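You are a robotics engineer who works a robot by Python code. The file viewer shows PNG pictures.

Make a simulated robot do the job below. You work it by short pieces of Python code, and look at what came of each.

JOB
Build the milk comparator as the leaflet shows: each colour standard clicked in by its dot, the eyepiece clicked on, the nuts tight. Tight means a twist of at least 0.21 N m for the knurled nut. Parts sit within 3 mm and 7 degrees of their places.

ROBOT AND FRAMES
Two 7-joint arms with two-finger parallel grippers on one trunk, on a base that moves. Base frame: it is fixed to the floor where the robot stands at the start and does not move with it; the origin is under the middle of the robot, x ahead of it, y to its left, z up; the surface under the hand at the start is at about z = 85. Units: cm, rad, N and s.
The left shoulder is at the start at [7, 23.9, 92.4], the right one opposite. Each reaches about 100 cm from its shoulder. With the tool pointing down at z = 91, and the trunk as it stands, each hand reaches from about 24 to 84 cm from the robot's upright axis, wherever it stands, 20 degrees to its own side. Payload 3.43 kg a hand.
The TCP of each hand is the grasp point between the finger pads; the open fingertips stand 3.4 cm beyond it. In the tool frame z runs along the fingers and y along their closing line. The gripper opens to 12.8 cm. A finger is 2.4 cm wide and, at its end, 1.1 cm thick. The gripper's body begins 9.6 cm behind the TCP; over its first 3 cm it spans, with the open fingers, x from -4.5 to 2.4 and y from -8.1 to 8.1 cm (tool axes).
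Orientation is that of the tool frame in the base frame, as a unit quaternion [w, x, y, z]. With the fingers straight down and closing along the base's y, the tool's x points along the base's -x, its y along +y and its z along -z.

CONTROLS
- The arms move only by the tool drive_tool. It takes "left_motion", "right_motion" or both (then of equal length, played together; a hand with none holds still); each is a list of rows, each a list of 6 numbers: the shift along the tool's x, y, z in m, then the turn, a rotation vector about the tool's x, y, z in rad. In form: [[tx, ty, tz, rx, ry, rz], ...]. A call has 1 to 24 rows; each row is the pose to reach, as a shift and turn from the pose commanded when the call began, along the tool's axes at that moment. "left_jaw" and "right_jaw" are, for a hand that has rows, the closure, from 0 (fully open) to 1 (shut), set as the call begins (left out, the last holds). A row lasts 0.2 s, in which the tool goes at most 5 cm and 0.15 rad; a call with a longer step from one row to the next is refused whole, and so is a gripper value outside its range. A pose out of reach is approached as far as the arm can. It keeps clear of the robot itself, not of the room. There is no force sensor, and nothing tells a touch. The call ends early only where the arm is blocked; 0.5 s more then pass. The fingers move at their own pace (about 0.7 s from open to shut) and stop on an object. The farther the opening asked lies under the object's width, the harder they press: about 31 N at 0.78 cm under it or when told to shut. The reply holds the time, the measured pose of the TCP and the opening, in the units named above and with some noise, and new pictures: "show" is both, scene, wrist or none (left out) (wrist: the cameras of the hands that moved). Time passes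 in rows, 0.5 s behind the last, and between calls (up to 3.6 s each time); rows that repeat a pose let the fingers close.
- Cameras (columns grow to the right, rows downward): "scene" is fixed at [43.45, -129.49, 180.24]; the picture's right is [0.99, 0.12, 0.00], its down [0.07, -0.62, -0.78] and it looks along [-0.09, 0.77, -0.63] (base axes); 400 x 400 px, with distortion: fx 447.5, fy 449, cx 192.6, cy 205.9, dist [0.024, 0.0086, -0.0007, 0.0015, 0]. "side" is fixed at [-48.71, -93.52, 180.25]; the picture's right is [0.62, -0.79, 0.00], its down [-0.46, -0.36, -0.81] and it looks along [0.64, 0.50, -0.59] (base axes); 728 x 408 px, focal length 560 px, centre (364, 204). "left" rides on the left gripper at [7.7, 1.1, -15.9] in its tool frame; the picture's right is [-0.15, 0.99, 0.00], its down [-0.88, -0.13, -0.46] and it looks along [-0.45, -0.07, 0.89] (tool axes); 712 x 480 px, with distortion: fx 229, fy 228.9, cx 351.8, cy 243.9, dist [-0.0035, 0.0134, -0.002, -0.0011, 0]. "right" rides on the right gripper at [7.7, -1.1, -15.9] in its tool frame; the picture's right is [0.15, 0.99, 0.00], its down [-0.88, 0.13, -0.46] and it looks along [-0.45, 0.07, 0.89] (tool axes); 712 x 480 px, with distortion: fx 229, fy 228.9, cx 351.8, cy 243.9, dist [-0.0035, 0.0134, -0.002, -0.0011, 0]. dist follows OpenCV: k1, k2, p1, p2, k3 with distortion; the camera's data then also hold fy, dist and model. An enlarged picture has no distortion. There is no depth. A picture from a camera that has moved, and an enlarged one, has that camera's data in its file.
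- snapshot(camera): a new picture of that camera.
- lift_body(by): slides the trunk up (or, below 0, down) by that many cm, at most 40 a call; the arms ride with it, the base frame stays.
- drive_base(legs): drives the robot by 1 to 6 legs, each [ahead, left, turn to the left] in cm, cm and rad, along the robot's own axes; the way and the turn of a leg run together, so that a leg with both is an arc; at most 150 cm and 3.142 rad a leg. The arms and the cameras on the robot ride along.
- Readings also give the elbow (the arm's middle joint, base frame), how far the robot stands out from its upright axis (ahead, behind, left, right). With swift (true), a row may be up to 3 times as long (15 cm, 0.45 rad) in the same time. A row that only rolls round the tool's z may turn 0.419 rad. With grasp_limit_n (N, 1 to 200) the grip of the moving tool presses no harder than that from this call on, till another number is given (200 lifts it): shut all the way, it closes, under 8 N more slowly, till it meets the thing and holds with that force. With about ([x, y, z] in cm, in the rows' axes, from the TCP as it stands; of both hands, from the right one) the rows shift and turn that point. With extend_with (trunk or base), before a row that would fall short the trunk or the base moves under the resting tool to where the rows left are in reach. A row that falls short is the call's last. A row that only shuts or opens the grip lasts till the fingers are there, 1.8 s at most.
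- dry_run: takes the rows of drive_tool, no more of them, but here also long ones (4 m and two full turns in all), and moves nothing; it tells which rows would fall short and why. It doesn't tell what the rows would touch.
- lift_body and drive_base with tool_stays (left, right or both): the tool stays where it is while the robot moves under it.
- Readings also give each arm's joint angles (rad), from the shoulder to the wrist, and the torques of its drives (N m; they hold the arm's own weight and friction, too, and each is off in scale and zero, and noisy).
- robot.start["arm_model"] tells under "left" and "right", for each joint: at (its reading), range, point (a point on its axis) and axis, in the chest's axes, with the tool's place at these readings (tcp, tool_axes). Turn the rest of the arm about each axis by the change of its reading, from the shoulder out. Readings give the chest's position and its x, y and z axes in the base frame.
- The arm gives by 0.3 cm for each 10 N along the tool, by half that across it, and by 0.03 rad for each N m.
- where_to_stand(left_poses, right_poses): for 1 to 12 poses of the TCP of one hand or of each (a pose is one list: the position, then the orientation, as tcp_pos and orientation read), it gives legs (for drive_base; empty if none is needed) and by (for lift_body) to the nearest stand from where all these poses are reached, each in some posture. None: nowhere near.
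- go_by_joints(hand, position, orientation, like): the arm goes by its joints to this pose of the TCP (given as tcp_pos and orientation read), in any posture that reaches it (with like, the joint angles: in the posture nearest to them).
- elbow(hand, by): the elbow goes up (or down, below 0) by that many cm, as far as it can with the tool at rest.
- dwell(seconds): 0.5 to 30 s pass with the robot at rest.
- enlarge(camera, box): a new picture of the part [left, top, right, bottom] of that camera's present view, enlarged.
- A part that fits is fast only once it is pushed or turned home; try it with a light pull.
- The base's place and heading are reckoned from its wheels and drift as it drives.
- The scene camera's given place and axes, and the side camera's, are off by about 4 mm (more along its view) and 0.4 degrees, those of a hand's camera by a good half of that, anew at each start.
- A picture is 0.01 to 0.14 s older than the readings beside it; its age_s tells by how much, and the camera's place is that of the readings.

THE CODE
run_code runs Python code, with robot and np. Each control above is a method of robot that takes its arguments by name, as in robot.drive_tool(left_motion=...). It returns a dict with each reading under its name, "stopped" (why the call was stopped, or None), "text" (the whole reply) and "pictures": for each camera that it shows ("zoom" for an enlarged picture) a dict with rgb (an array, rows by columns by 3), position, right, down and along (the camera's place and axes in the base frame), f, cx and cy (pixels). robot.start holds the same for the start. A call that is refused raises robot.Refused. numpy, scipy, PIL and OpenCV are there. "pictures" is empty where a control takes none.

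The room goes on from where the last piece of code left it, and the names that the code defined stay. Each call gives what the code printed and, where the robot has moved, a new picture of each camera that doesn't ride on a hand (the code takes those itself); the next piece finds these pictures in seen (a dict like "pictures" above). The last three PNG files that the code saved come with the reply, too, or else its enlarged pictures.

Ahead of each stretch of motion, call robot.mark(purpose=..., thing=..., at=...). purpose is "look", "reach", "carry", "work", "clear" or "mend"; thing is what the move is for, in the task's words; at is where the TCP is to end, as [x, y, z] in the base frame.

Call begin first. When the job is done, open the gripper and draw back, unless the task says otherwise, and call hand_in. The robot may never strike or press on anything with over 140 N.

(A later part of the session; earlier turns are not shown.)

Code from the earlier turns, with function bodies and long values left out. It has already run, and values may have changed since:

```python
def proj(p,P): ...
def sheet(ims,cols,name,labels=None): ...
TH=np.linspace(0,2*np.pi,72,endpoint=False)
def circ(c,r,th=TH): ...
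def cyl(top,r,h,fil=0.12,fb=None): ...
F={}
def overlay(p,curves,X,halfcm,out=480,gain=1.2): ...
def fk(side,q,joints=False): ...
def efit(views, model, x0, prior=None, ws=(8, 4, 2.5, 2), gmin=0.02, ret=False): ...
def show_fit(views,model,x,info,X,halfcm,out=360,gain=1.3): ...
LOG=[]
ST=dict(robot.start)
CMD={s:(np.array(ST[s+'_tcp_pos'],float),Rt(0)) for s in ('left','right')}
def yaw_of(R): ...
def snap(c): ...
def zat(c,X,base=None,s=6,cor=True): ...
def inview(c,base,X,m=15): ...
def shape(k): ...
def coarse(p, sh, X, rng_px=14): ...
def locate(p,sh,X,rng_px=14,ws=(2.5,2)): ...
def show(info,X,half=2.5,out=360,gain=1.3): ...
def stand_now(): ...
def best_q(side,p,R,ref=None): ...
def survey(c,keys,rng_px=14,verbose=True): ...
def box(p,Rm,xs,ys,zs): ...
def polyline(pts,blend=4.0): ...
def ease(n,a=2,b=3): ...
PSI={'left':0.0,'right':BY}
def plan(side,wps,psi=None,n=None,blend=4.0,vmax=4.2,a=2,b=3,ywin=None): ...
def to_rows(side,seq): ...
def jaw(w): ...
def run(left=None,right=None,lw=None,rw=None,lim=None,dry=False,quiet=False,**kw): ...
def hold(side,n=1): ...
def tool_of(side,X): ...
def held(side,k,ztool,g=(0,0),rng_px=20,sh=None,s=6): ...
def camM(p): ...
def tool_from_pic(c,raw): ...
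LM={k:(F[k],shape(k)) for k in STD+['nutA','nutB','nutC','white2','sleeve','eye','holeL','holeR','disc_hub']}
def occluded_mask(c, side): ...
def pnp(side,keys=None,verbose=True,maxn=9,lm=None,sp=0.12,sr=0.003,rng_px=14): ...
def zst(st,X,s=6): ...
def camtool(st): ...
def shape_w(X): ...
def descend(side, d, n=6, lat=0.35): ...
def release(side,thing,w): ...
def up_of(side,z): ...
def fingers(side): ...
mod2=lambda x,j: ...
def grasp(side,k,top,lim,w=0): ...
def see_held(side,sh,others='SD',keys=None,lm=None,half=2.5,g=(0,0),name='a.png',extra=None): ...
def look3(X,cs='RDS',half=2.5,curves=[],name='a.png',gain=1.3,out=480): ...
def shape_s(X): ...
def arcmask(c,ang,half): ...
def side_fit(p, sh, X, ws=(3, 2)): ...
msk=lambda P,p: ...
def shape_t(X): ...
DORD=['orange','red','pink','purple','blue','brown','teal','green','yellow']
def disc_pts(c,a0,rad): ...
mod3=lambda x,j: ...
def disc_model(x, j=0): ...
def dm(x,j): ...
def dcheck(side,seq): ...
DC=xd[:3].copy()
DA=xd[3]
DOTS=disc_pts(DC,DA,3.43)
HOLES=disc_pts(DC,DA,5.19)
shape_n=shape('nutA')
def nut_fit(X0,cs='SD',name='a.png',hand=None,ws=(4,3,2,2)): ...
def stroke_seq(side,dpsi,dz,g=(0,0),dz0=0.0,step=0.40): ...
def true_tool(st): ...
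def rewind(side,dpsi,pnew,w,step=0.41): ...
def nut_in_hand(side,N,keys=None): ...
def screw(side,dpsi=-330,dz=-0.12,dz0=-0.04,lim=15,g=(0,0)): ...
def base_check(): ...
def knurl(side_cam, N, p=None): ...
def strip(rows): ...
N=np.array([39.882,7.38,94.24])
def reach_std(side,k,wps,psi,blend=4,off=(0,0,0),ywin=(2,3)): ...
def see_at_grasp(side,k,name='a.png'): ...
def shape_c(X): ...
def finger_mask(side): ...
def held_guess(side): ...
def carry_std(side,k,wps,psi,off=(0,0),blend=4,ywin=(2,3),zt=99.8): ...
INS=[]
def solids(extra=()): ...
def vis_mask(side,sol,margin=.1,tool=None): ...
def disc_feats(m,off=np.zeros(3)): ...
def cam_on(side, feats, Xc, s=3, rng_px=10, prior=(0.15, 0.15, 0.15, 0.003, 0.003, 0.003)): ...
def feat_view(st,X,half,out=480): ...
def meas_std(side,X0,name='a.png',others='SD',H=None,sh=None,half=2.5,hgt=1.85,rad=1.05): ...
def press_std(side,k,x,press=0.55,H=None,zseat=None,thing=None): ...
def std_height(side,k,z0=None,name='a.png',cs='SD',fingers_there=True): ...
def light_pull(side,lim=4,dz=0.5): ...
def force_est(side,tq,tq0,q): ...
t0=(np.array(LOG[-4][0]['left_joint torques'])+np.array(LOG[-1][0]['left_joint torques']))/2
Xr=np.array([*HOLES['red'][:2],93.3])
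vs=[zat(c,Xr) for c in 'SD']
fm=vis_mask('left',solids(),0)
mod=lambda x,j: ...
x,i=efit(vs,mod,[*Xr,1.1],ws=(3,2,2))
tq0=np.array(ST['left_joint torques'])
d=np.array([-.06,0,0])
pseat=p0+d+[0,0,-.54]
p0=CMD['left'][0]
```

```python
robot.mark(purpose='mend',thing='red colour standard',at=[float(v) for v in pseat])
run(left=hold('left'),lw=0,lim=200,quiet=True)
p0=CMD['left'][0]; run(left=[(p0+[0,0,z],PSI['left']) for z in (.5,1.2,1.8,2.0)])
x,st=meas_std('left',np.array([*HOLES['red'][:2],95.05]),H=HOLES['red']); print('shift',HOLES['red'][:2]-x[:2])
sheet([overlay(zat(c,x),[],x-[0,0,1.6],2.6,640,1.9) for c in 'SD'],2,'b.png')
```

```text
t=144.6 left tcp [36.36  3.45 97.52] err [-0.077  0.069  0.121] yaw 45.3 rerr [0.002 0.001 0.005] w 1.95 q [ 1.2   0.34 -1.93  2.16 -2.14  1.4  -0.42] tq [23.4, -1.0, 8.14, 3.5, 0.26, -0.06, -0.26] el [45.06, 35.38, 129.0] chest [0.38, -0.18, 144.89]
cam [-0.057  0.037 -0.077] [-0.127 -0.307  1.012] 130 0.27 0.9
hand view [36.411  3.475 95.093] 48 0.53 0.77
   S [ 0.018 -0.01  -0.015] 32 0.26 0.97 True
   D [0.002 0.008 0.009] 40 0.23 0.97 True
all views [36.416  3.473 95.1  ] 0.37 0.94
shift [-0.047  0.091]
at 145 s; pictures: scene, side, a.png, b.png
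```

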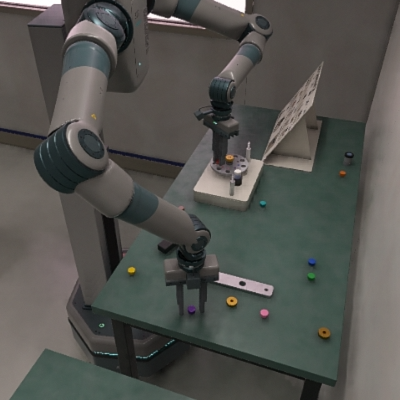

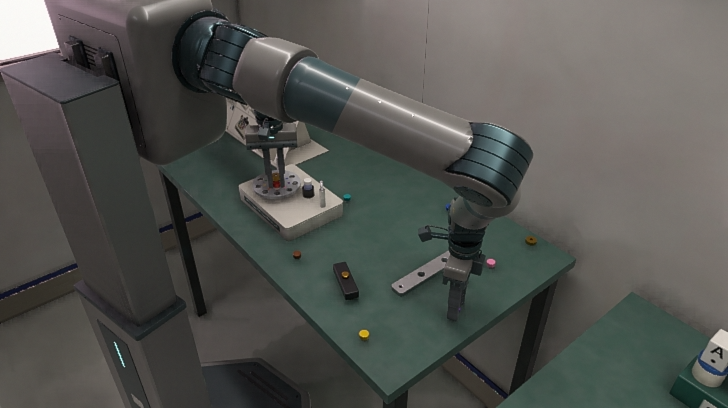

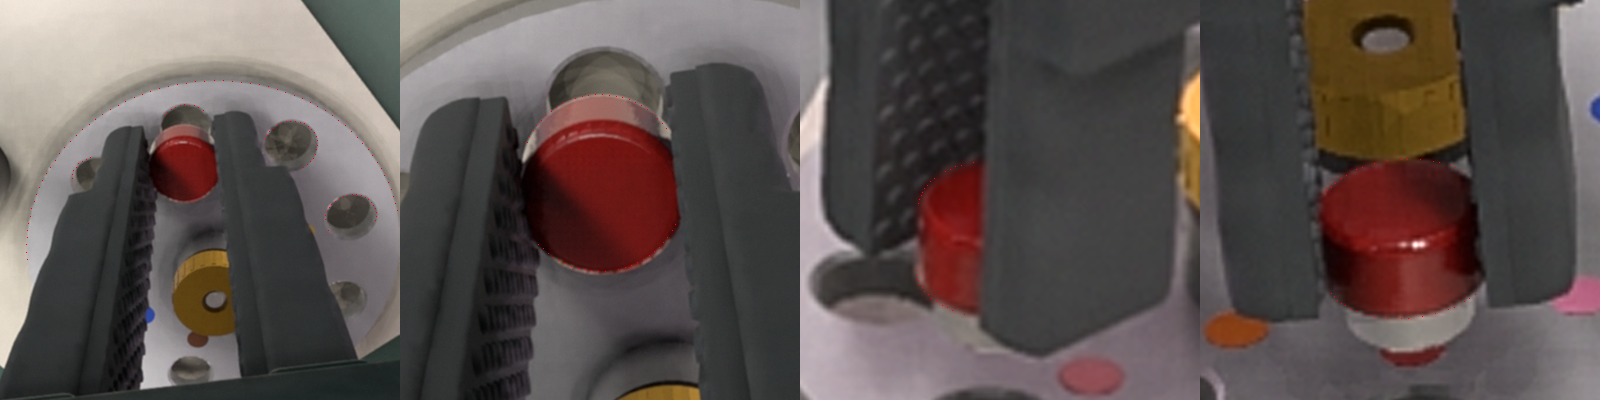

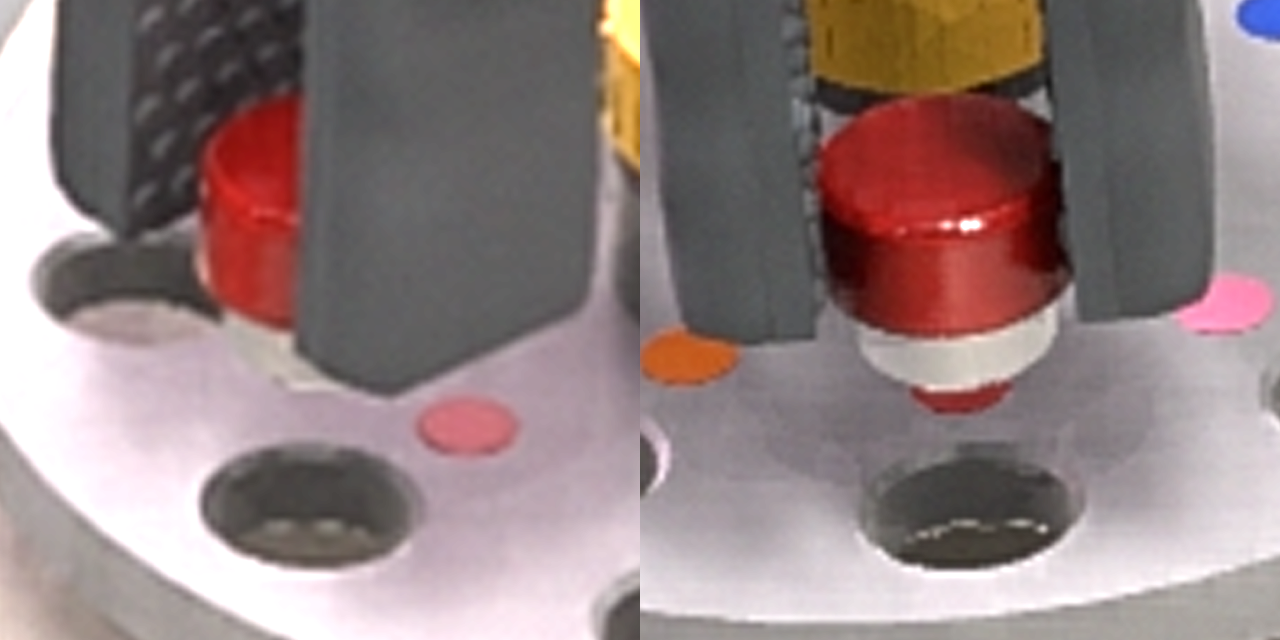

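```python
ZSEAT=92.72; tq0=np.array(ST['left_joint torques'])
p0=CMD['left'][0]; d=np.array([*(HOLES['red'][:2]-x[:2]),0]); dz=ZSEAT-x[2]; pseat=p0+d+[0,0,dz]
run(left=[(p0+d+[0,0,z],PSI['left']) for z in (dz*.25,dz*.55,dz+.55,dz+.25,dz-.05)])
print('force',force_est('left',ST['left_joint torques'],(tq0+t0)/2,ST['left_joint angles']))
def std_xyz(side,k,z0,name='a.png',sol=None):
    Xr=np.array([*HOLES[k][:2],z0]); vs=[zat(c,Xr) for c in 'SD']; fm=vis_mask(side,solids(),0)
    mod=lambda x,j:[('sil',cyl(x[:3],1.02,1.085,.12,.06),fm)]
    X=Xr.copy(); Xs=coarse(vs[1],lambda X:mod(X,0),Xr,7); X[2]+=-(proj(vs[1],Xs)[0][1]-proj(vs[1],Xr)[0][1])/(proj(vs[1],Xr-[0,0,1])[0][1]-proj(vs[1],Xr)[0][1])
    x,i=efit(vs,mod,X,ws=(3,2,2)); print('standard',x-[*HOLES[k][:2],0],i['n'],i['med'],i['inl']); sheet(show_fit(vs,mod,x,i,Xr-[0,0,.6],2.3,560,1.8),2,name); return x
x=std_xyz('left','red',92.78)
```

```text
t=145.8 left tcp [36.26  3.46 95.17] err [-0.13  -0.012  0.201] yaw 45.3 rerr [0.002 0.001 0.005] w 1.95 q [ 1.17  0.34 -1.95  2.12 -2.18  1.37 -0.44] tq [21.89, -1.42, 7.54, 2.8, 0.14, 0.07, -0.13] el [44.42, 35.48, 127.56] chest [0.36, -0.18, 144.9]
force [-0.401 -0.257  3.115]
standard [ 0.036  0.044 92.721] 66 0.12 1.0
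at 146 s; pictures: scene, side, a.png
```

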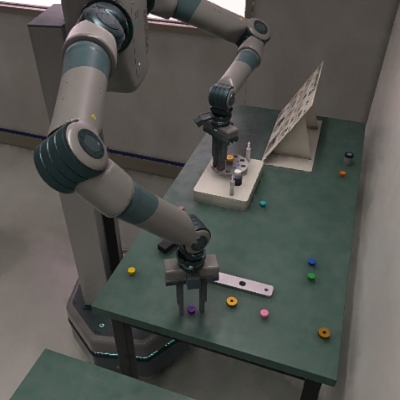

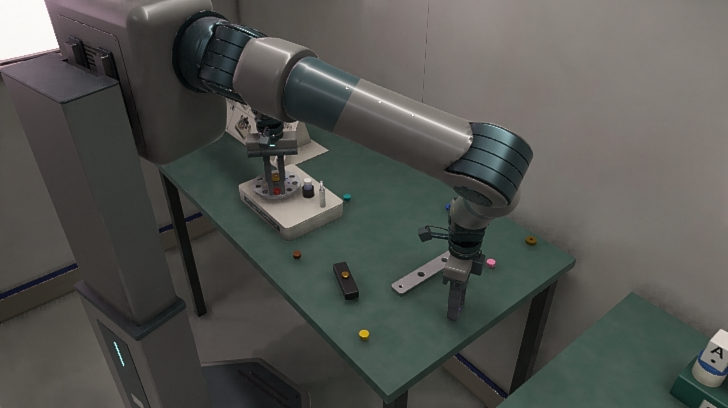

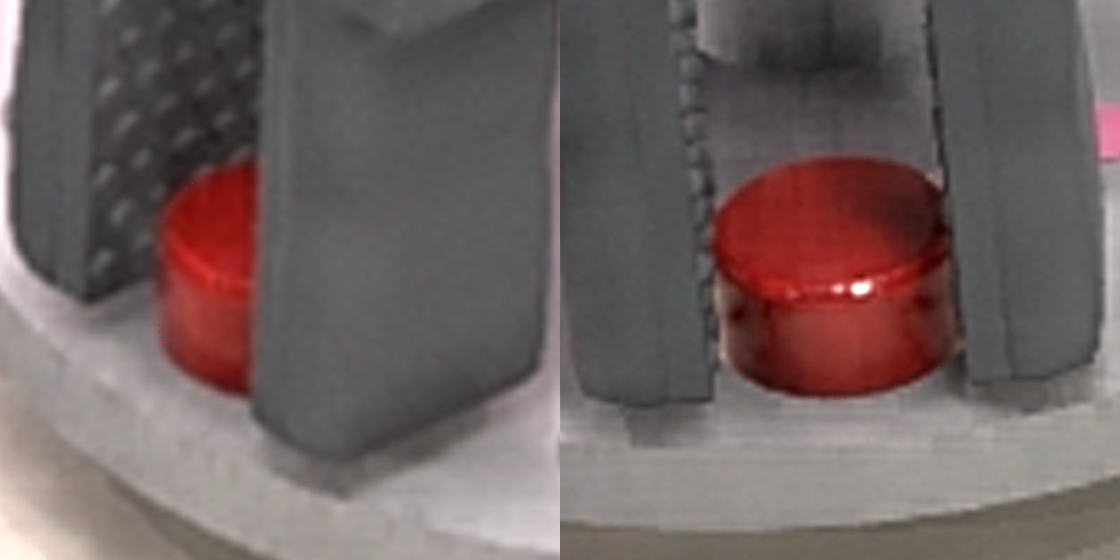

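```python
robot.mark(purpose='work',thing='red colour standard',at=[float(v) for v in pseat])
d=np.array([-.03,-.035,0]); pseat=pseat+d
run(left=[(pseat+[0,0,z],PSI['left']) for z in (-.4,-.75,-1.0)])
print('force',force_est('left',ST['left_joint torques'],(tq0+t0)/2,ST['left_joint angles'])); x=std_xyz('left','red',92.72,'b.png')
run(left=[(pseat+[0,0,z],PSI['left']) for z in (-.55,-.2)],quiet=True)
run(left=hold('left'),lw=0,lim=1.5); x=std_xyz('left','red',92.72,'c.png')
run(left=[(pseat+[0,0,z],PSI['left']) for z in (0,.25)]); x=std_xyz('left','red',92.82)
```

```text
t=146.7 left tcp [36.28  3.47 95.17] err [-0.08   0.033  1.151] yaw 45.2 rerr [0.004 0.002 0.003] w 1.99 q [ 1.16  0.34 -1.95  2.11 -2.18  1.37 -0.44] tq [15.61, -0.98, 2.64, -0.24, -0.19, -0.96, -0.32] el [44.57, 35.29, 127.62] chest [0.2, -0.07, 144.95]
force [-0.184  3.657 24.816]
standard [ 0.032  0.006 92.672] 71 0.26 1.0
t=147.9 left tcp [36.29  3.48 95.16] err [-0.07   0.043  0.341] yaw 45.0 rerr [-0.001  0.002  0.   ] w 2.0 q [ 1.16  0.34 -1.95  2.12 -2.18  1.37 -0.44] tq [21.81, -1.79, 7.35, 3.71, 0.19, -0.13, -0.29] el [44.67, 35.18, 127.31] chest [0.38, -0.24, 144.91]
standard [ 0.042  0.021 92.68 ] 72 0.23 1.0
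t=149.2 left tcp [36.29  3.54 95.4 ] err [-0.07   0.103  0.131] yaw 45.2 rerr [ 0.002 -0.004  0.003] w 2.07 q [ 1.16  0.34 -1.94  2.12 -2.18  1.38 -0.43] tq [23.27, -1.74, 9.07, 4.3, 0.18, -0.21, -0.28] el [44.61, 35.47, 127.17] chest [0.45, -0.28, 144.85]
standard [ 0.001 -0.003 92.778] 85 0.17 1.0
at 149 s; pictures: scene, side, b.png, c.png, a.png
```

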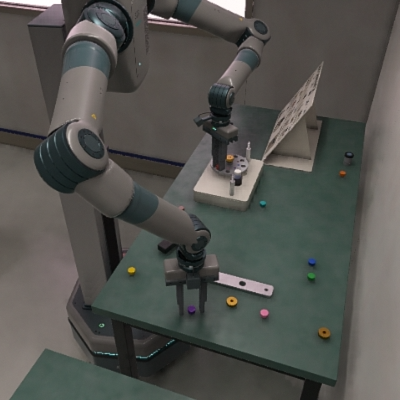

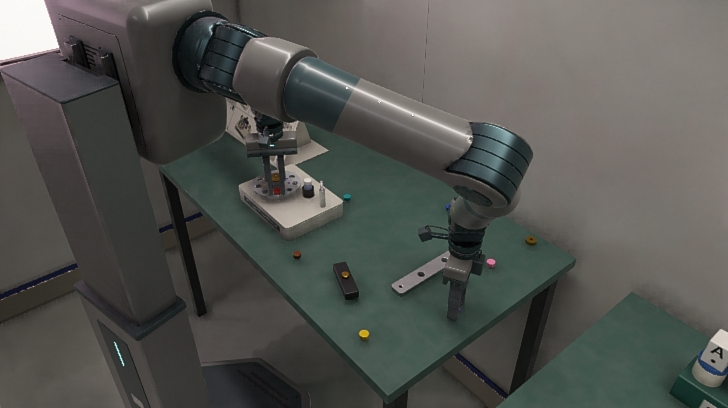

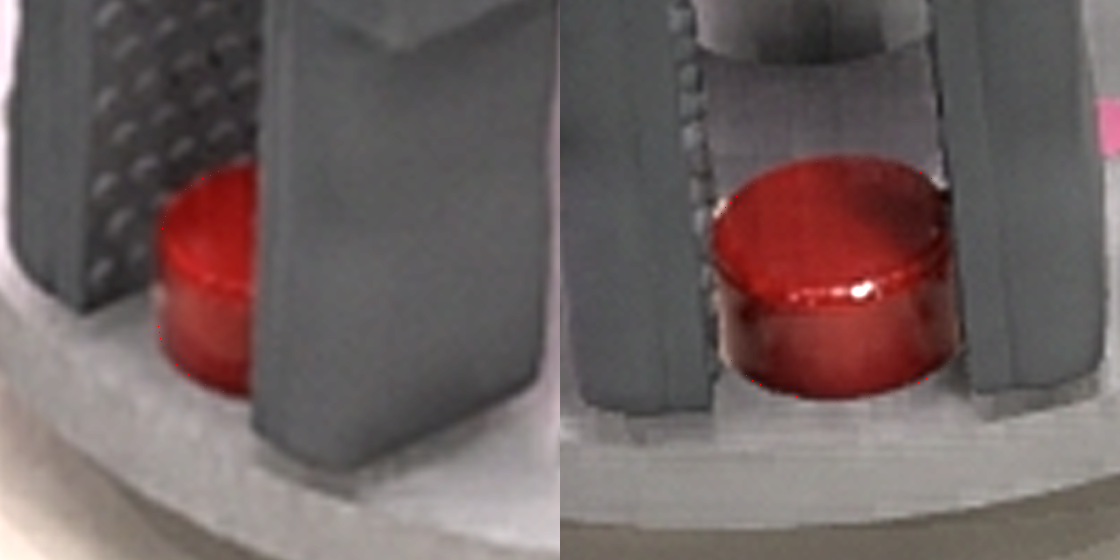

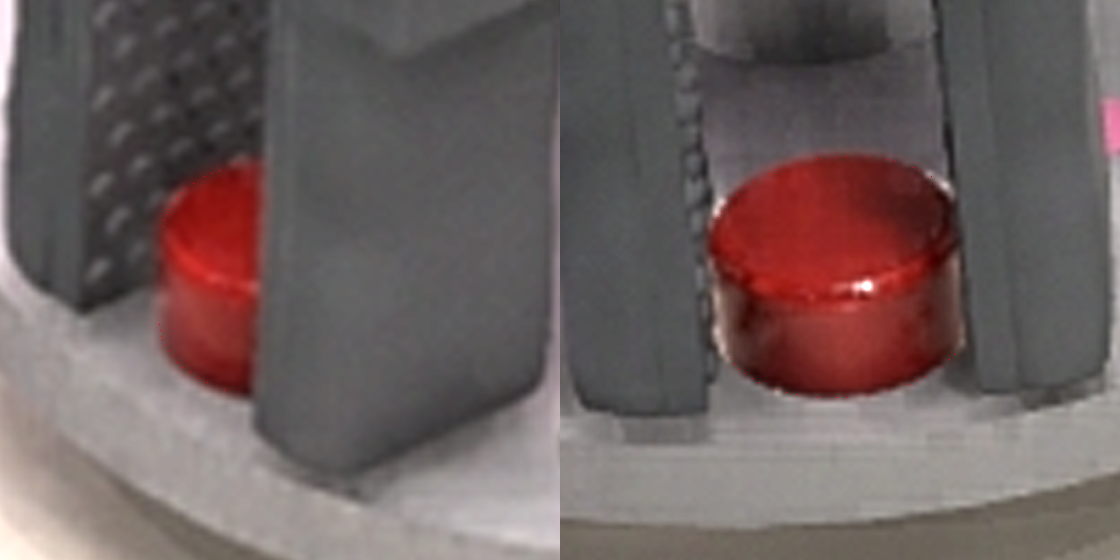

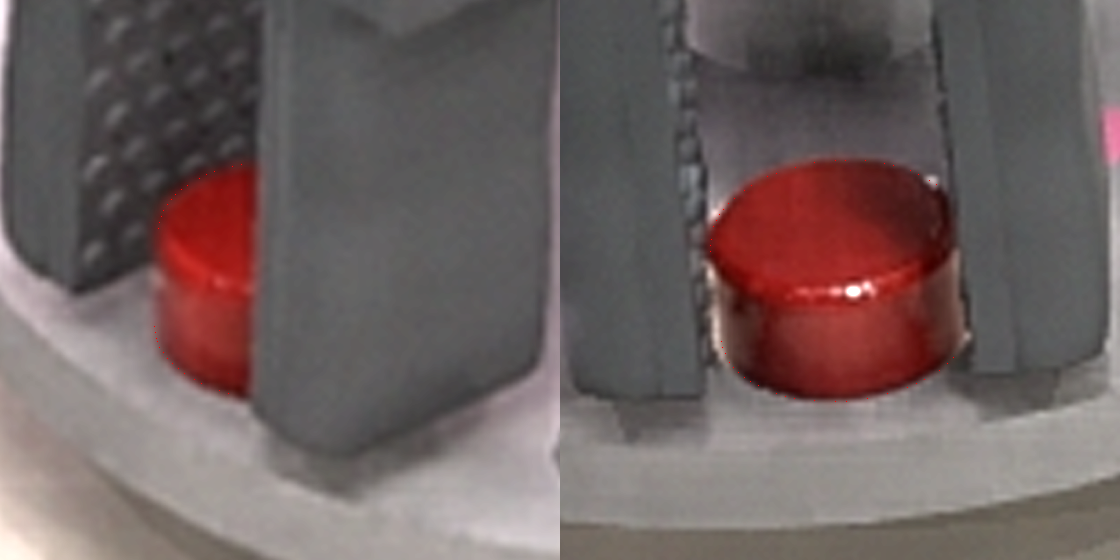

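```python
run(left=[(pseat+[0,0,z],PSI['left']) for z in (.4,.55)]); x=std_xyz('left','red',92.85); base_check()
```

```text
t=150.0 left tcp [36.33  3.65 95.55] err [-0.03   0.213 -0.019] yaw 45.2 rerr [-0.001 -0.003  0.003] w 2.08 q [ 1.17  0.34 -1.94  2.13 -2.18  1.38 -0.43] tq [24.6, -1.13, 9.5, 4.68, 0.25, 0.1, -0.21] el [44.59, 35.0, 127.82] chest [0.47, -0.29, 144.84]
standard [ 0.002  0.016 92.766] 85 0.17 0.91
disc moved [-0.005  0.019  0.008 -0.177] 0.42 0.83
at 150 s; pictures: scene, side, a.png
```

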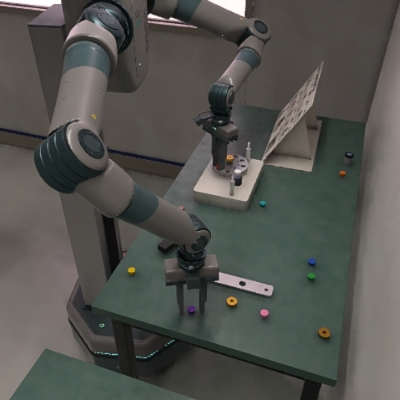

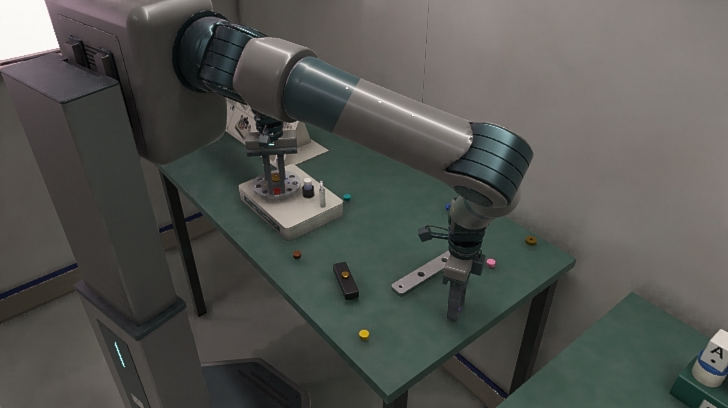

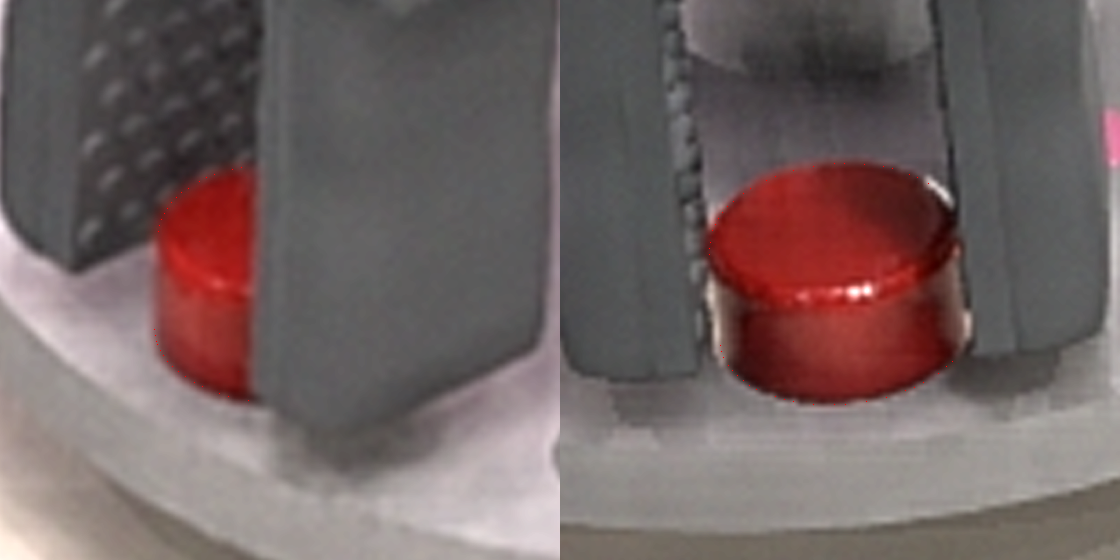

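```python
INS.append('red')
release('left','red colour standard',3.4)
robot.mark(purpose='clear',thing='red colour standard',at=[36,31,100])
s=plan('left',[up_of('left',100.5),[36,31,100]],psi=70,blend=[3],ywin=(2,0)); dcheck('left',s); run(left=s)
x=std_xyz('left','red',92.75); base_check()
see_at_grasp('right','purple','b.png')
```

```text
left rows 10 shoulder-wrist 35.8 43.0
t=153.1 left tcp [ 35.74  31.12 100.08] err [-0.26  0.12  0.08] yaw 70.0 rerr [0.002 0.001 0.001] w 3.38 q [ 1.27  1.11 -1.98  2.35 -2.18  1.21 -0.54] tq [16.86, 3.68, 7.32, 3.24, 0.2, -0.23, -0.26] el [27.15, 61.17, 136.91] chest [0.25, -0.01, 145.1]
standard [-0.012  0.021 92.697] 124 0.18 1.0
disc moved [-0.014  0.012 -0.005 -0.04 ] 0.19 0.95
purple [0.005 0.077 0.   ] 0.65 0.66 in tool [0.145 0.034 2.543]
at 153 s; pictures: scene, side, a.png, b.png
```

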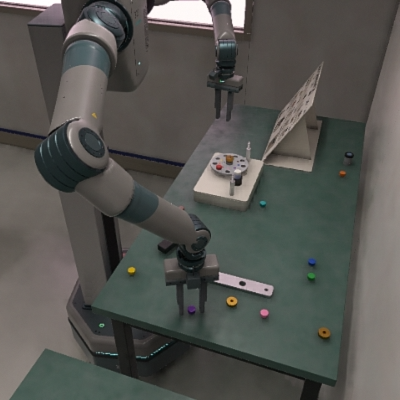

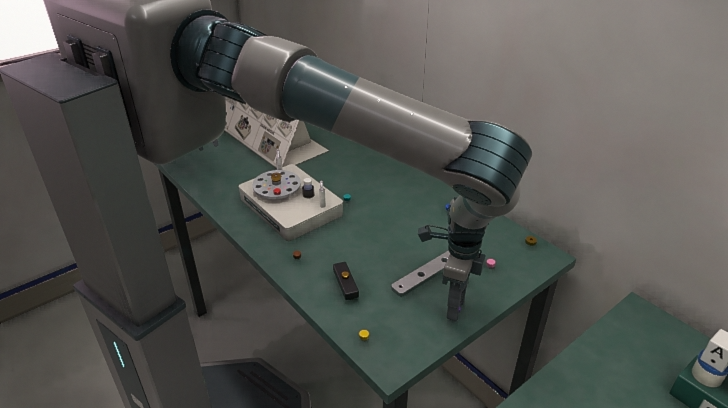

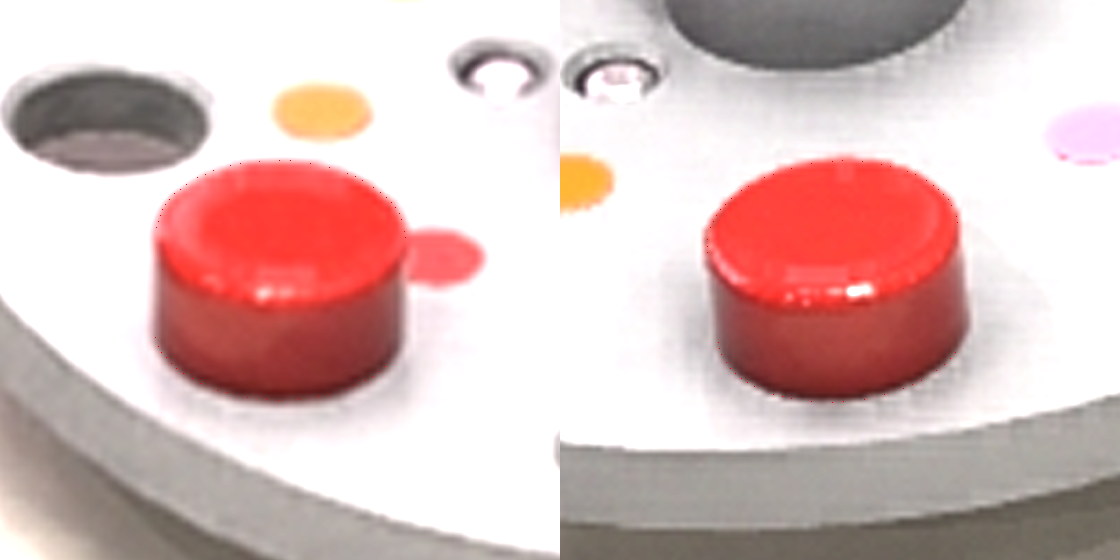

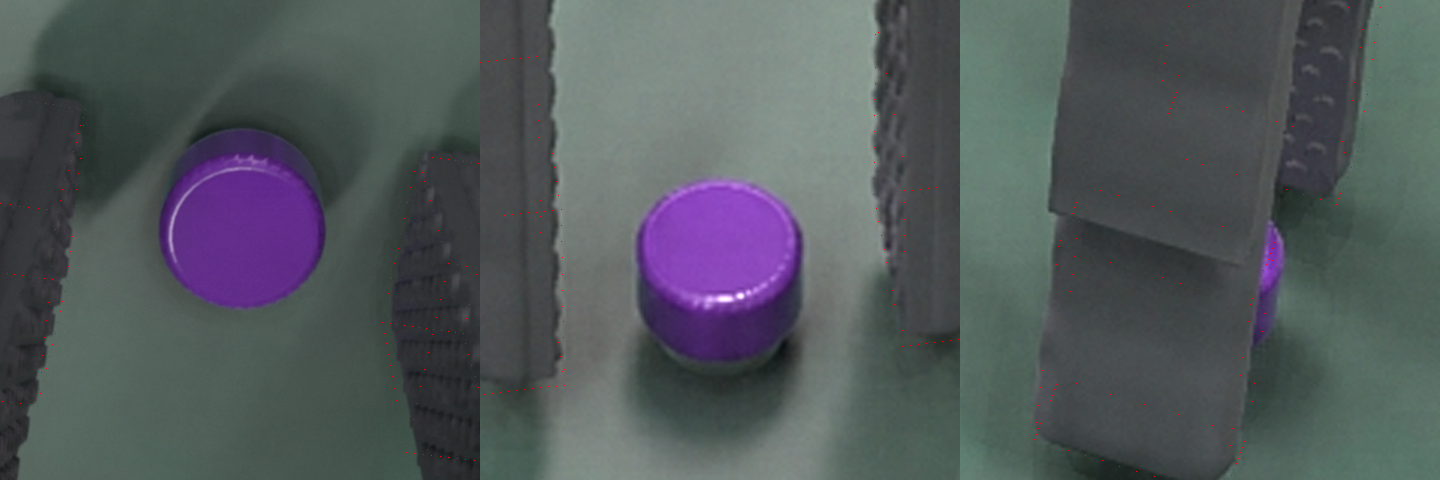

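```python
def set_disc(x_):
    global DC,DA,DOTS,HOLES,N
    DC=np.array([x_[0],x_[1],91.63]); DA=x_[3]; DOTS=disc_pts(DC,DA,3.43); HOLES=disc_pts(DC,DA,5.19); N=np.array([DC[0]+.008,DC[1]-.008,94.24])
    for k,P_ in DOTS.items(): LM['dot_'+k]=(P_,LM['dot_'+k][1])
set_disc(base_check()); ZSEAT=92.70
def carry_std(side,k,wps,psi,off=(0,0),blend=4,ywin=(2,3),zt=99.8):
    LM.pop(k,None); grasp(side,k,86.82,200); H=HOLES[k]
    robot.mark(purpose='carry',thing=k+' colour standard',at=[H[0],H[1],95.3])
    h=np.array([H[0]+off[0],H[1]+off[1],97.0])
    s=plan(side,list(wps)+[[h[0],h[1],zt],h],psi=psi,blend=(list(blend) if isinstance(blend,list) else [blend]*len(wps))+[2.0],b=4,ywin=ywin); dcheck(side,s); run(**{side:s})
    x,st=meas_std(side,held_guess(side),H=H); print('hole',H,'shift',H[:2]-x[:2]); return x
x=carry_std('right','purple',[up_of('right',97),[42,-12,104]],-75,blend=[4,6],zt=103,off=(.05,-.05))
```

```text
disc moved [-0.014  0.012 -0.005 -0.047] 0.18 0.95
t=153.6 right tcp [ 33.83 -55.2   89.35] err [ 0.007 -0.101  0.   ] yaw -74.9 rerr [-0.     0.003  0.002] w 1.95 q [ 0.92  1.42 -1.83  1.84 -2.02  0.76 -1.2 ] tq [8.27, 12.71, 6.69, 1.6, 0.1, -0.24, 0.06] el [14.25, -65.89, 138.54] chest [0.25, 0.0, 145.1]
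grip purple top at tool z 2.54 [89.36 89.37 89.35 89.36] w 1.95
right rows 20 shoulder-wrist 38.0 51.3
t=158.9 right tcp [43.11  3.24 96.94] err [ 0.042 -0.002 -0.06 ] yaw -75.0 rerr [ 0.004 -0.001 -0.001] w 1.95 q [ 1.07  0.23 -1.68  1.88 -2.11  1.51 -0.14] tq [20.91, -1.35, 9.04, 4.17, 0.02, -0.24, 0.07] el [43.91, -30.93, 124.68] chest [0.57, 0.12, 145.07]
cam [-0.088  0.163 -0.08 ] [-2.307  1.318 -4.089] 581 0.41 0.86
hand view [43.17   3.278 94.441] 47 0.51 0.74
   S [-0.059  0.017  0.031] 32 0.09 1.0 True
   D [-0.005  0.054  0.041] 27 0.19 1.0 True
all views [43.159  3.297 94.491] 0.37 0.87
hole [43.018  3.292 91.63 ] shift [-0.141 -0.005]
at 159 s; pictures: scene, side, a.png
```

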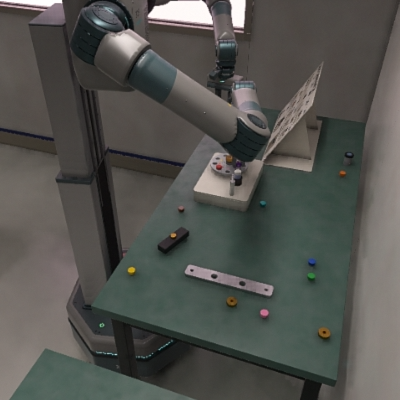

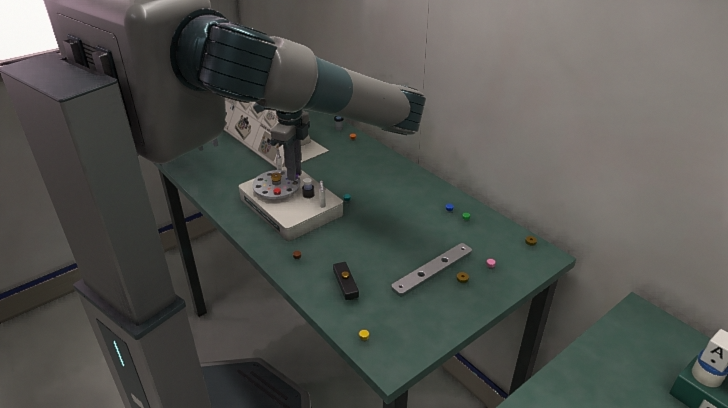

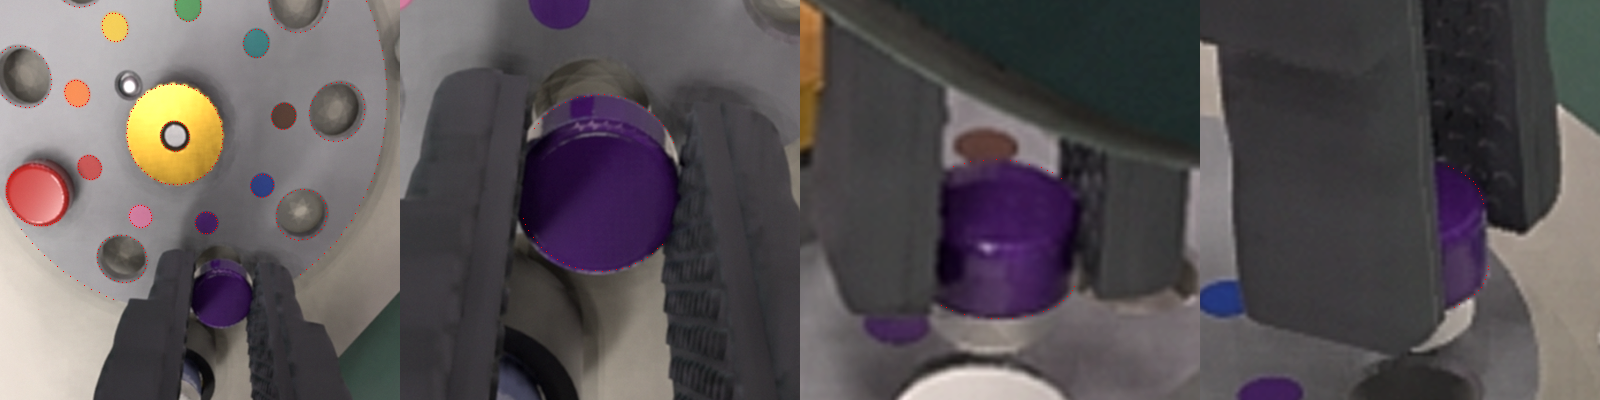

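```python
def click(side,k,x,press=1.0,H=None,zseat=None,thing=None,lead=.6):
    H=HOLES[k] if H is None else H; zseat=zseat or ZSEAT; ps=PSI[side]
    p0=CMD[side][0]; d=np.array([H[0]-x[0],H[1]-x[1],0]); dz=zseat-x[2]; seat=p0+d+[0,0,dz]; tq0=np.array(ST[side+'_joint torques'])
    robot.mark(purpose='work',thing=thing or k+' colour standard',at=[float(v) for v in seat])
    zs=[dz*.22,dz*.5,dz+lead*.8,dz+.1,dz-.35,dz-.75*press,dz-press]
    run(**{side:[(p0+d*min(1,.7+.3*i)+[0,0,z],ps) for i,z in enumerate(zs)]})
    print('  push',force_est(side,ST[side+'_joint torques'],tq0,ST[side+'_joint angles']).round(1)); return seat,tq0
def pull_test(side,seat,tq0,lim=1.5,top=.45):
    ps=PSI[side]; run(**{side:[(seat+[0,0,z],ps) for z in (-.55,-.2)]},quiet=True)
    run(**{side:hold(side),side[0]+'w':0},lim=lim,quiet=True)
    run(**{side:[(seat+[0,0,z],ps) for z in (0,.22,top)]})
    print('  pull',force_est(side,ST[side+'_joint torques'],tq0,ST[side+'_joint angles']).round(1))
def check_std(side,k,name='a.png'):
    H=HOLES[k]; X0=np.array([H[0],H[1],ZSEAT+.1]); m=vis_mask(side,solids([(X0[:2],1.1,91.6,93.2)]))
    st=cam_on(side,[f for f in disc_feats(m)],(DC+H)/2); fm=vis_mask(side,solids(),0); ims=[]; out={}
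    for c in 'HSD':
        p=zst(st,X0) if c=='H' else zat(c,X0); mod=lambda x,j:[('sil',cyl([H[0],H[1],x[0]],1.02,1.085,.12,.06),fm)]; best=None
        for z0 in (ZSEAT+.05,ZSEAT+.25,ZSEAT+.45):
            try:
                x,i=efit([p],mod,[z0],ws=(3,2)); sc=i['n']*i['inl']-i['med']
                if best is None or sc>best[0]: best=(sc,x,i)
            except Exception: pass
        if best: out[c]=(round(float(best[1][0]-ZSEAT),2),best[2]['n'],best[2]['inl']); ims+=show_fit([p],lambda x,j:mod([ZSEAT+.06],j),None,None,X0-[0,0,.5],2.3,420,1.7)
        else: ims.append(overlay(p,[],X0,2.3,420))
    print('  rise above seat',out); sheet(ims,3,name); return out
seat,tq0=click('right','purple',x); pull_test('right',seat,tq0); check_std('right','purple')
```

```text
t=160.4 right tcp [42.86  3.21 95.21] err [-0.068 -0.027  1.001] yaw -75.1 rerr [ 0.003 -0.002 -0.002] w 1.95 q [ 1.04  0.23 -1.7   1.85 -2.14  1.48 -0.15] tq [12.97, -1.11, 2.63, 1.0, -0.12, -0.88, 0.03] el [43.65, -30.57, 123.2] chest [0.27, 0.24, 145.05]
  push [-0.1 -2.7 22.1]
t=162.9 right tcp [42.96  3.22 95.53] err [ 0.032 -0.017 -0.129] yaw -75.0 rerr [ 0.002 -0.001 -0.001] w 2.08 q [ 1.05  0.23 -1.7   1.86 -2.13  1.49 -0.14] tq [21.82, -3.3, 10.39, 4.66, 0.07, -0.43, 0.11] el [43.7, -30.46, 123.61] chest [0.61, 0.3, 145.05]
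  pull [ 0.3 -0.8 -3.5]
cam [-0.409  0.108  0.128] [  1.731  20.588 -11.219] 546 0.45 0.82
  rise above seat {'H': (0.15, 40, 0.85), 'S': (0.03, 14, 1.0), 'D': (0.04, 28, 1.0)}
at 163 s; pictures: scene, side, a.png
```

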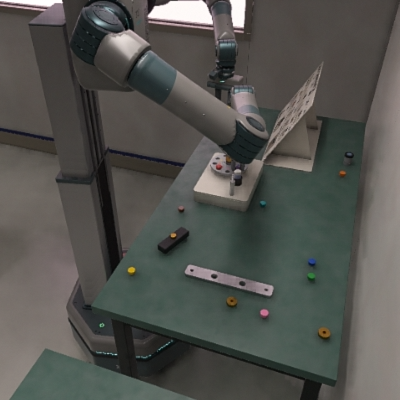

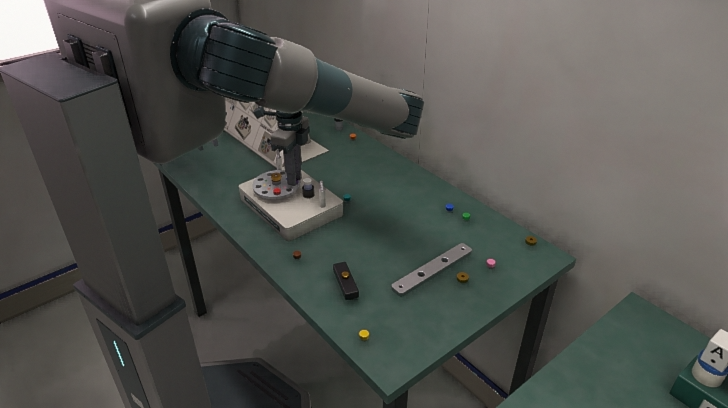

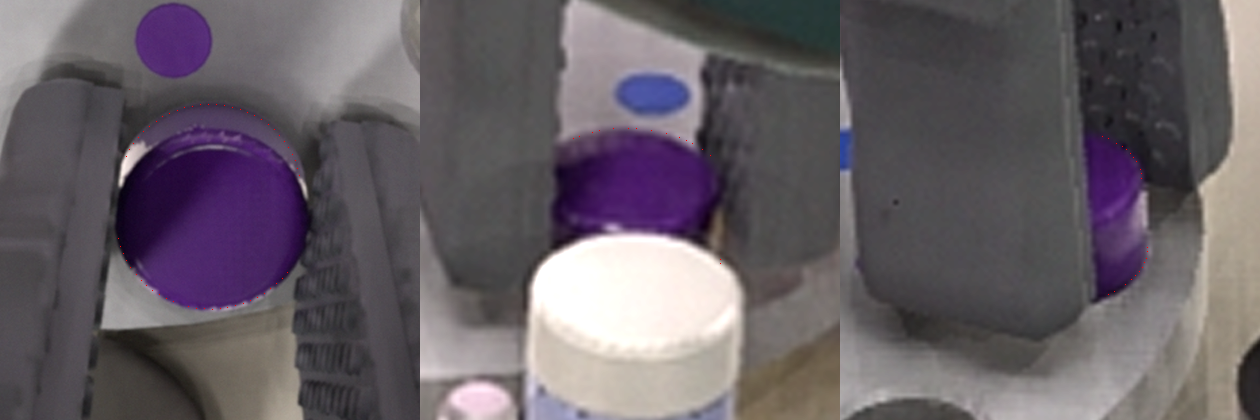

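```python
INS.append('purple'); release('right','purple colour standard',3.4)
b=F['brown']; wps=[up_of('right',100),[33,-6.5,98.5],[b[0],b[1],94.2]]
s=plan('right',wps+[[b[0],b[1],89.38]],psi=-105,blend=[2.5,4,2],b=4,ywin=(2,3)); dcheck('right',s); r=run(right=s,dry=True)
if 'every row' in r['text']:
    reach_std('right','brown',wps,-105,blend=[2.5,4,2],off=(0,0,.1))
    vs=[zat(c,DC) for c in 'SD']; fm=vis_mask('right',solids(),.1)
    def dmv(x,j): return [(a,b_,fm) for a,b_,c in disc_model(x)]
    x_,i=efit(vs,dmv,[*DC,DA,0,0],ws=(2.5,2)); print('disc',x_-[*DC,DA,0,0],i['med'],i['inl']); sheet(show_fit(vs,dmv,x_,i,DC,8,640),2,'b.png')
```

```text
right rows 11 shoulder-wrist 34.5 50.8
11 every row is in reach
right rows 11 shoulder-wrist 34.5 50.8
t=166.7 right tcp [ 25.24 -13.91  89.43] err [-0.004  0.053  0.03 ] yaw -104.8 rerr [0.    0.    0.004] w 3.35 q [ 0.74  0.64 -1.84  2.31 -2.58  1.52  0.48] tq [11.69, 3.59, 4.96, 6.25, -0.05, -0.18, 0.11] el [30.79, -46.97, 117.67] chest [0.35, 0.15, 144.9]
brown [0.149 0.256 0.   ] 0.79 0.55 in tool [0.235 0.096 2.6  ]
disc [-0.034 -0.046  0.005 -0.63  -0.001 -0.001] 0.18 0.89
at 167 s; pictures: scene, side, a.png, b.png
```

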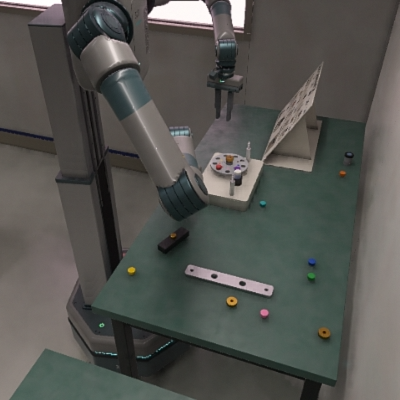

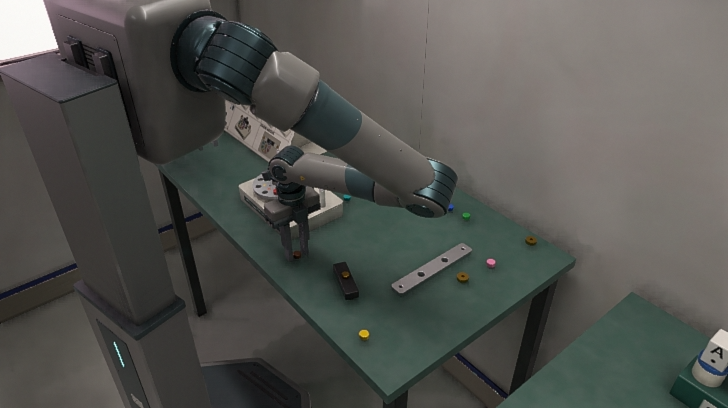

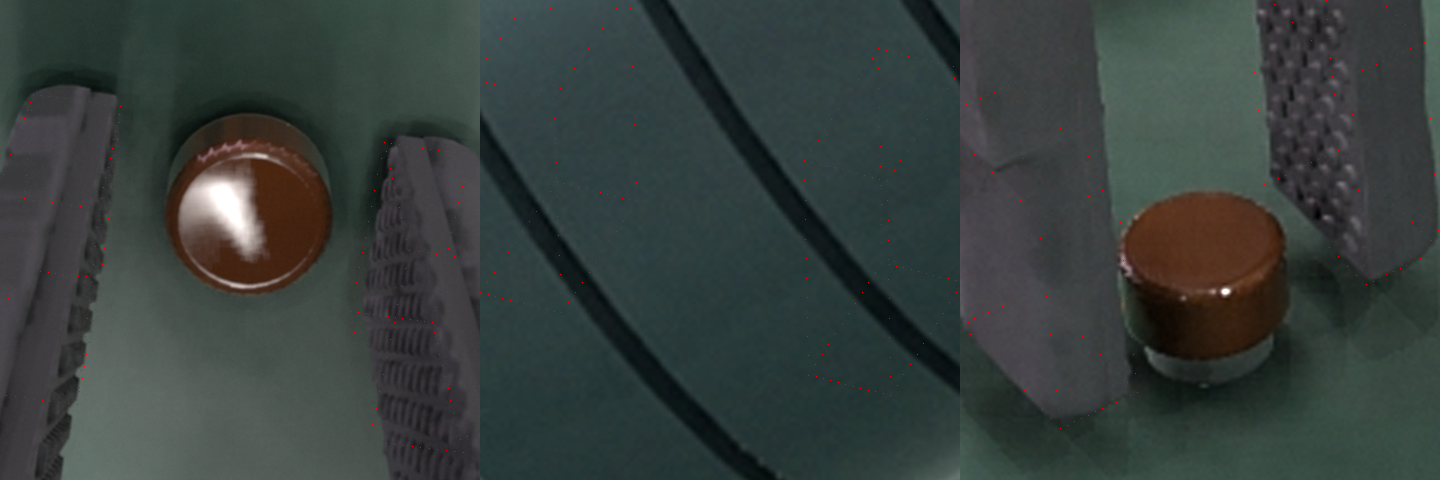

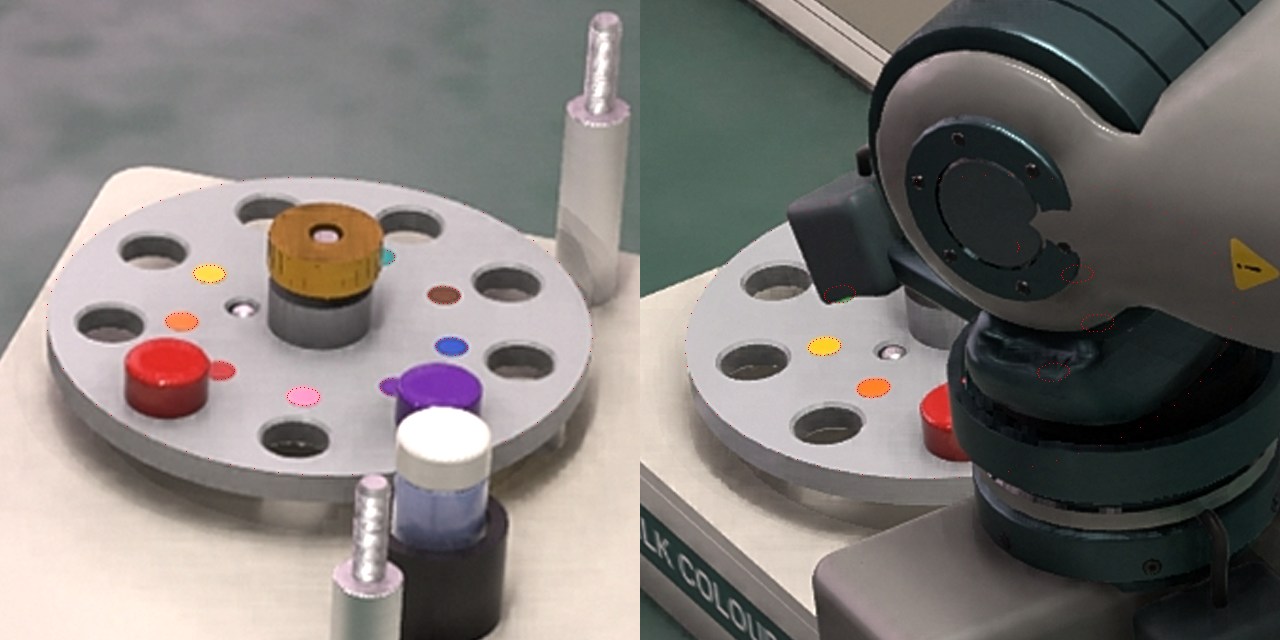

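```python
def posts(cs='SD'):
    for k in ('postL_top','postR_top'):
        for c in cs:
            try: X,i=locate(zat(c,F[k]),lambda X:[('circ',circ(X,.3),None)],F[k],0,ws=(2.5,2)); print(' ',k,c,(X-F[k])[:2],i['med'],i['inl'])
            except Exception: print(' ',k,c,'hidden')
posts('S')
X,i=locate(zat('S',N),shape_n,N,0,ws=(2.5,2)); print('nut',X,i['med'],i['inl'])
set_disc(x_)
```

```text
postL_top S [ 0.014 -0.027] 0.11 1.0
  postR_top S [ 0.01  -0.014] 0.15 1.0
nut [39.899  7.308 94.24 ] 0.17 0.95
at 167 s; pictures: 809_zoom.png, 811_zoom.png, 813_zoom.png
```

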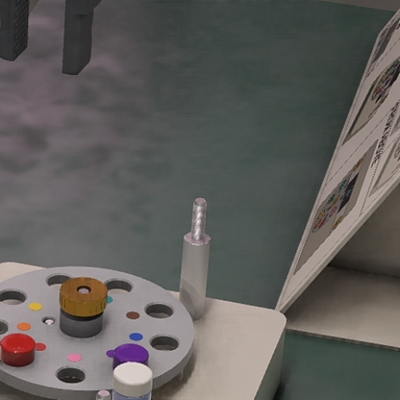

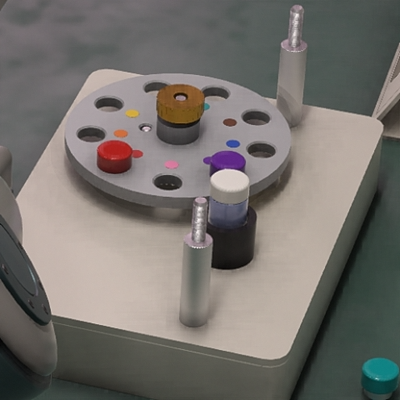

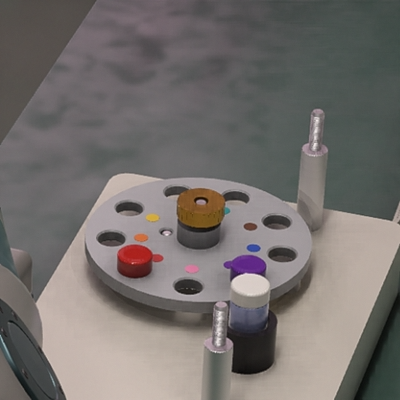

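```python
NFIX=np.array([39.882,7.375,94.23])
_sd=set_disc
def set_disc(x_):
    global N
    _sd(x_); N=NFIX.copy()
N=NFIX.copy()
def disc_feats(m,off=np.zeros(3)):
    f=[('circ',circ(DC+off,6.8,np.linspace(0,2*np.pi,144,endpoint=False)),m)]
    for k in DORD:
        f.append(('circ',circ(DOTS[k]+off,.396,TH[::3]),m))
        f.append(('sil',cyl(HOLES[k]+off+[0,0,1.075],1.02,1.085,.12,.06),m) if k in INS else ('circ',circ(HOLES[k]+off,.905,TH[::2]),m))
    return f
def refit_disc(side,extra=()):
    fm=vis_mask(side,solids(extra),.1); vs=[zat(c,DC) for c in 'SD']
    def mod(x,j):
        c=[x[0],x[1],91.63]; f=[('circ',circ(P_,.396,TH[::3]),fm) for P_ in disc_pts(c,x[2],3.43).values()]+[('circ',circ(c,6.8),fm)]
        return f+[('sil',cyl(P_+[0,0,1.075],1.02,1.085,.12,.06),fm) for k,P_ in disc_pts(c,x[2],5.19).items() if k in INS]
    good=[]
    for v in vs:
        try:
            x,i=efit([v],mod,[DC[0],DC[1],DA],ws=(2.5,2),prior=[.2,.2,2])
            if i['inl']>.78 and i['n']>50: good.append(v)
        except Exception: pass
    if good:
        x,i=efit(good,mod,[DC[0],DC[1],DA],ws=(2.5,2),prior=[.2,.2,2]); print('disc',len(good),x,x-[DC[0],DC[1],DA],i['n'],i['med'],i['inl']); set_disc([x[0],x[1],0,x[2]])
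    else: print('disc not seen')
def carry_std(side,k,wps,psi,off=(0,0),blend=4,ywin=(2,3),zt=99.8):
    LM.pop(k,None); grasp(side,k,86.82,200); H=HOLES[k]
    robot.mark(purpose='carry',thing=k+' colour standard',at=[H[0],H[1],95.3])
    h=np.array([H[0]+off[0],H[1]+off[1],97.0])
    s=plan(side,list(wps)+[[h[0],h[1],zt],h],psi=psi,blend=(list(blend) if isinstance(blend,list) else [blend]*len(wps))+[2.0],b=4,ywin=ywin); dcheck(side,s); run(**{side:s})
    X0=held_guess(side); refit_disc(side,[(X0[:2],1.15,X0[2]-1.85,X0[2])]); H=HOLES[k]
    x,st=meas_std(side,X0,H=H); print('hole',H,'shift',H[:2]-x[:2]); return x
x=carry_std('right','brown',[up_of('right',94.3),[31,-6,99.5],[40,4,101]],-135,blend=[2,3,3],zt=101,off=(0,-.1))
```

```text
t=167.2 right tcp [ 25.25 -13.93  89.4 ] err [0.006 0.033 0.   ] yaw -104.8 rerr [-0.002  0.003  0.004] w 1.93 q [ 0.74  0.64 -1.84  2.31 -2.58  1.52  0.48] tq [12.18, 4.7, 4.63, 6.15, 0.01, -0.08, 0.09] el [30.53, -47.01, 117.51] chest [0.34, 0.16, 144.9]
grip brown top at tool z 2.66 [89.43 89.55 89.4  89.53] w 1.93
right rows 13 shoulder-wrist 34.5 55.7
t=170.4 right tcp [44.52  9.6  97.2 ] err [ 0.069 -0.01   0.2  ] yaw -135.0 rerr [-0.004 -0.002  0.   ] w 1.93 q [ 0.96  0.09 -1.53  1.72 -2.18  1.64  0.82] tq [20.07, -3.59, 8.47, 4.45, -0.11, -0.23, 0.06] el [42.39, -24.0, 120.33] chest [0.5, 0.35, 144.85]
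disc 2 [ 39.827   7.377 186.992] [0.005 0.015 0.086] 556 0.14 0.99
cam [0.159 0.273 0.078] [ 0.176 -5.779  0.334] 149 0.23 0.91
hand view [44.481  9.597 94.529] 46 0.5 0.78
   S [-0.199  0.204  0.285] 15 0.63 0.53 False
   D [-0.063  0.095  0.013] 43 0.24 1.0 True
all views [44.486  9.609 94.556] 0.54 0.76
hole [44.452  9.732 91.63 ] shift [-0.034  0.124]
at 170 s; pictures: scene, side, a.png
```

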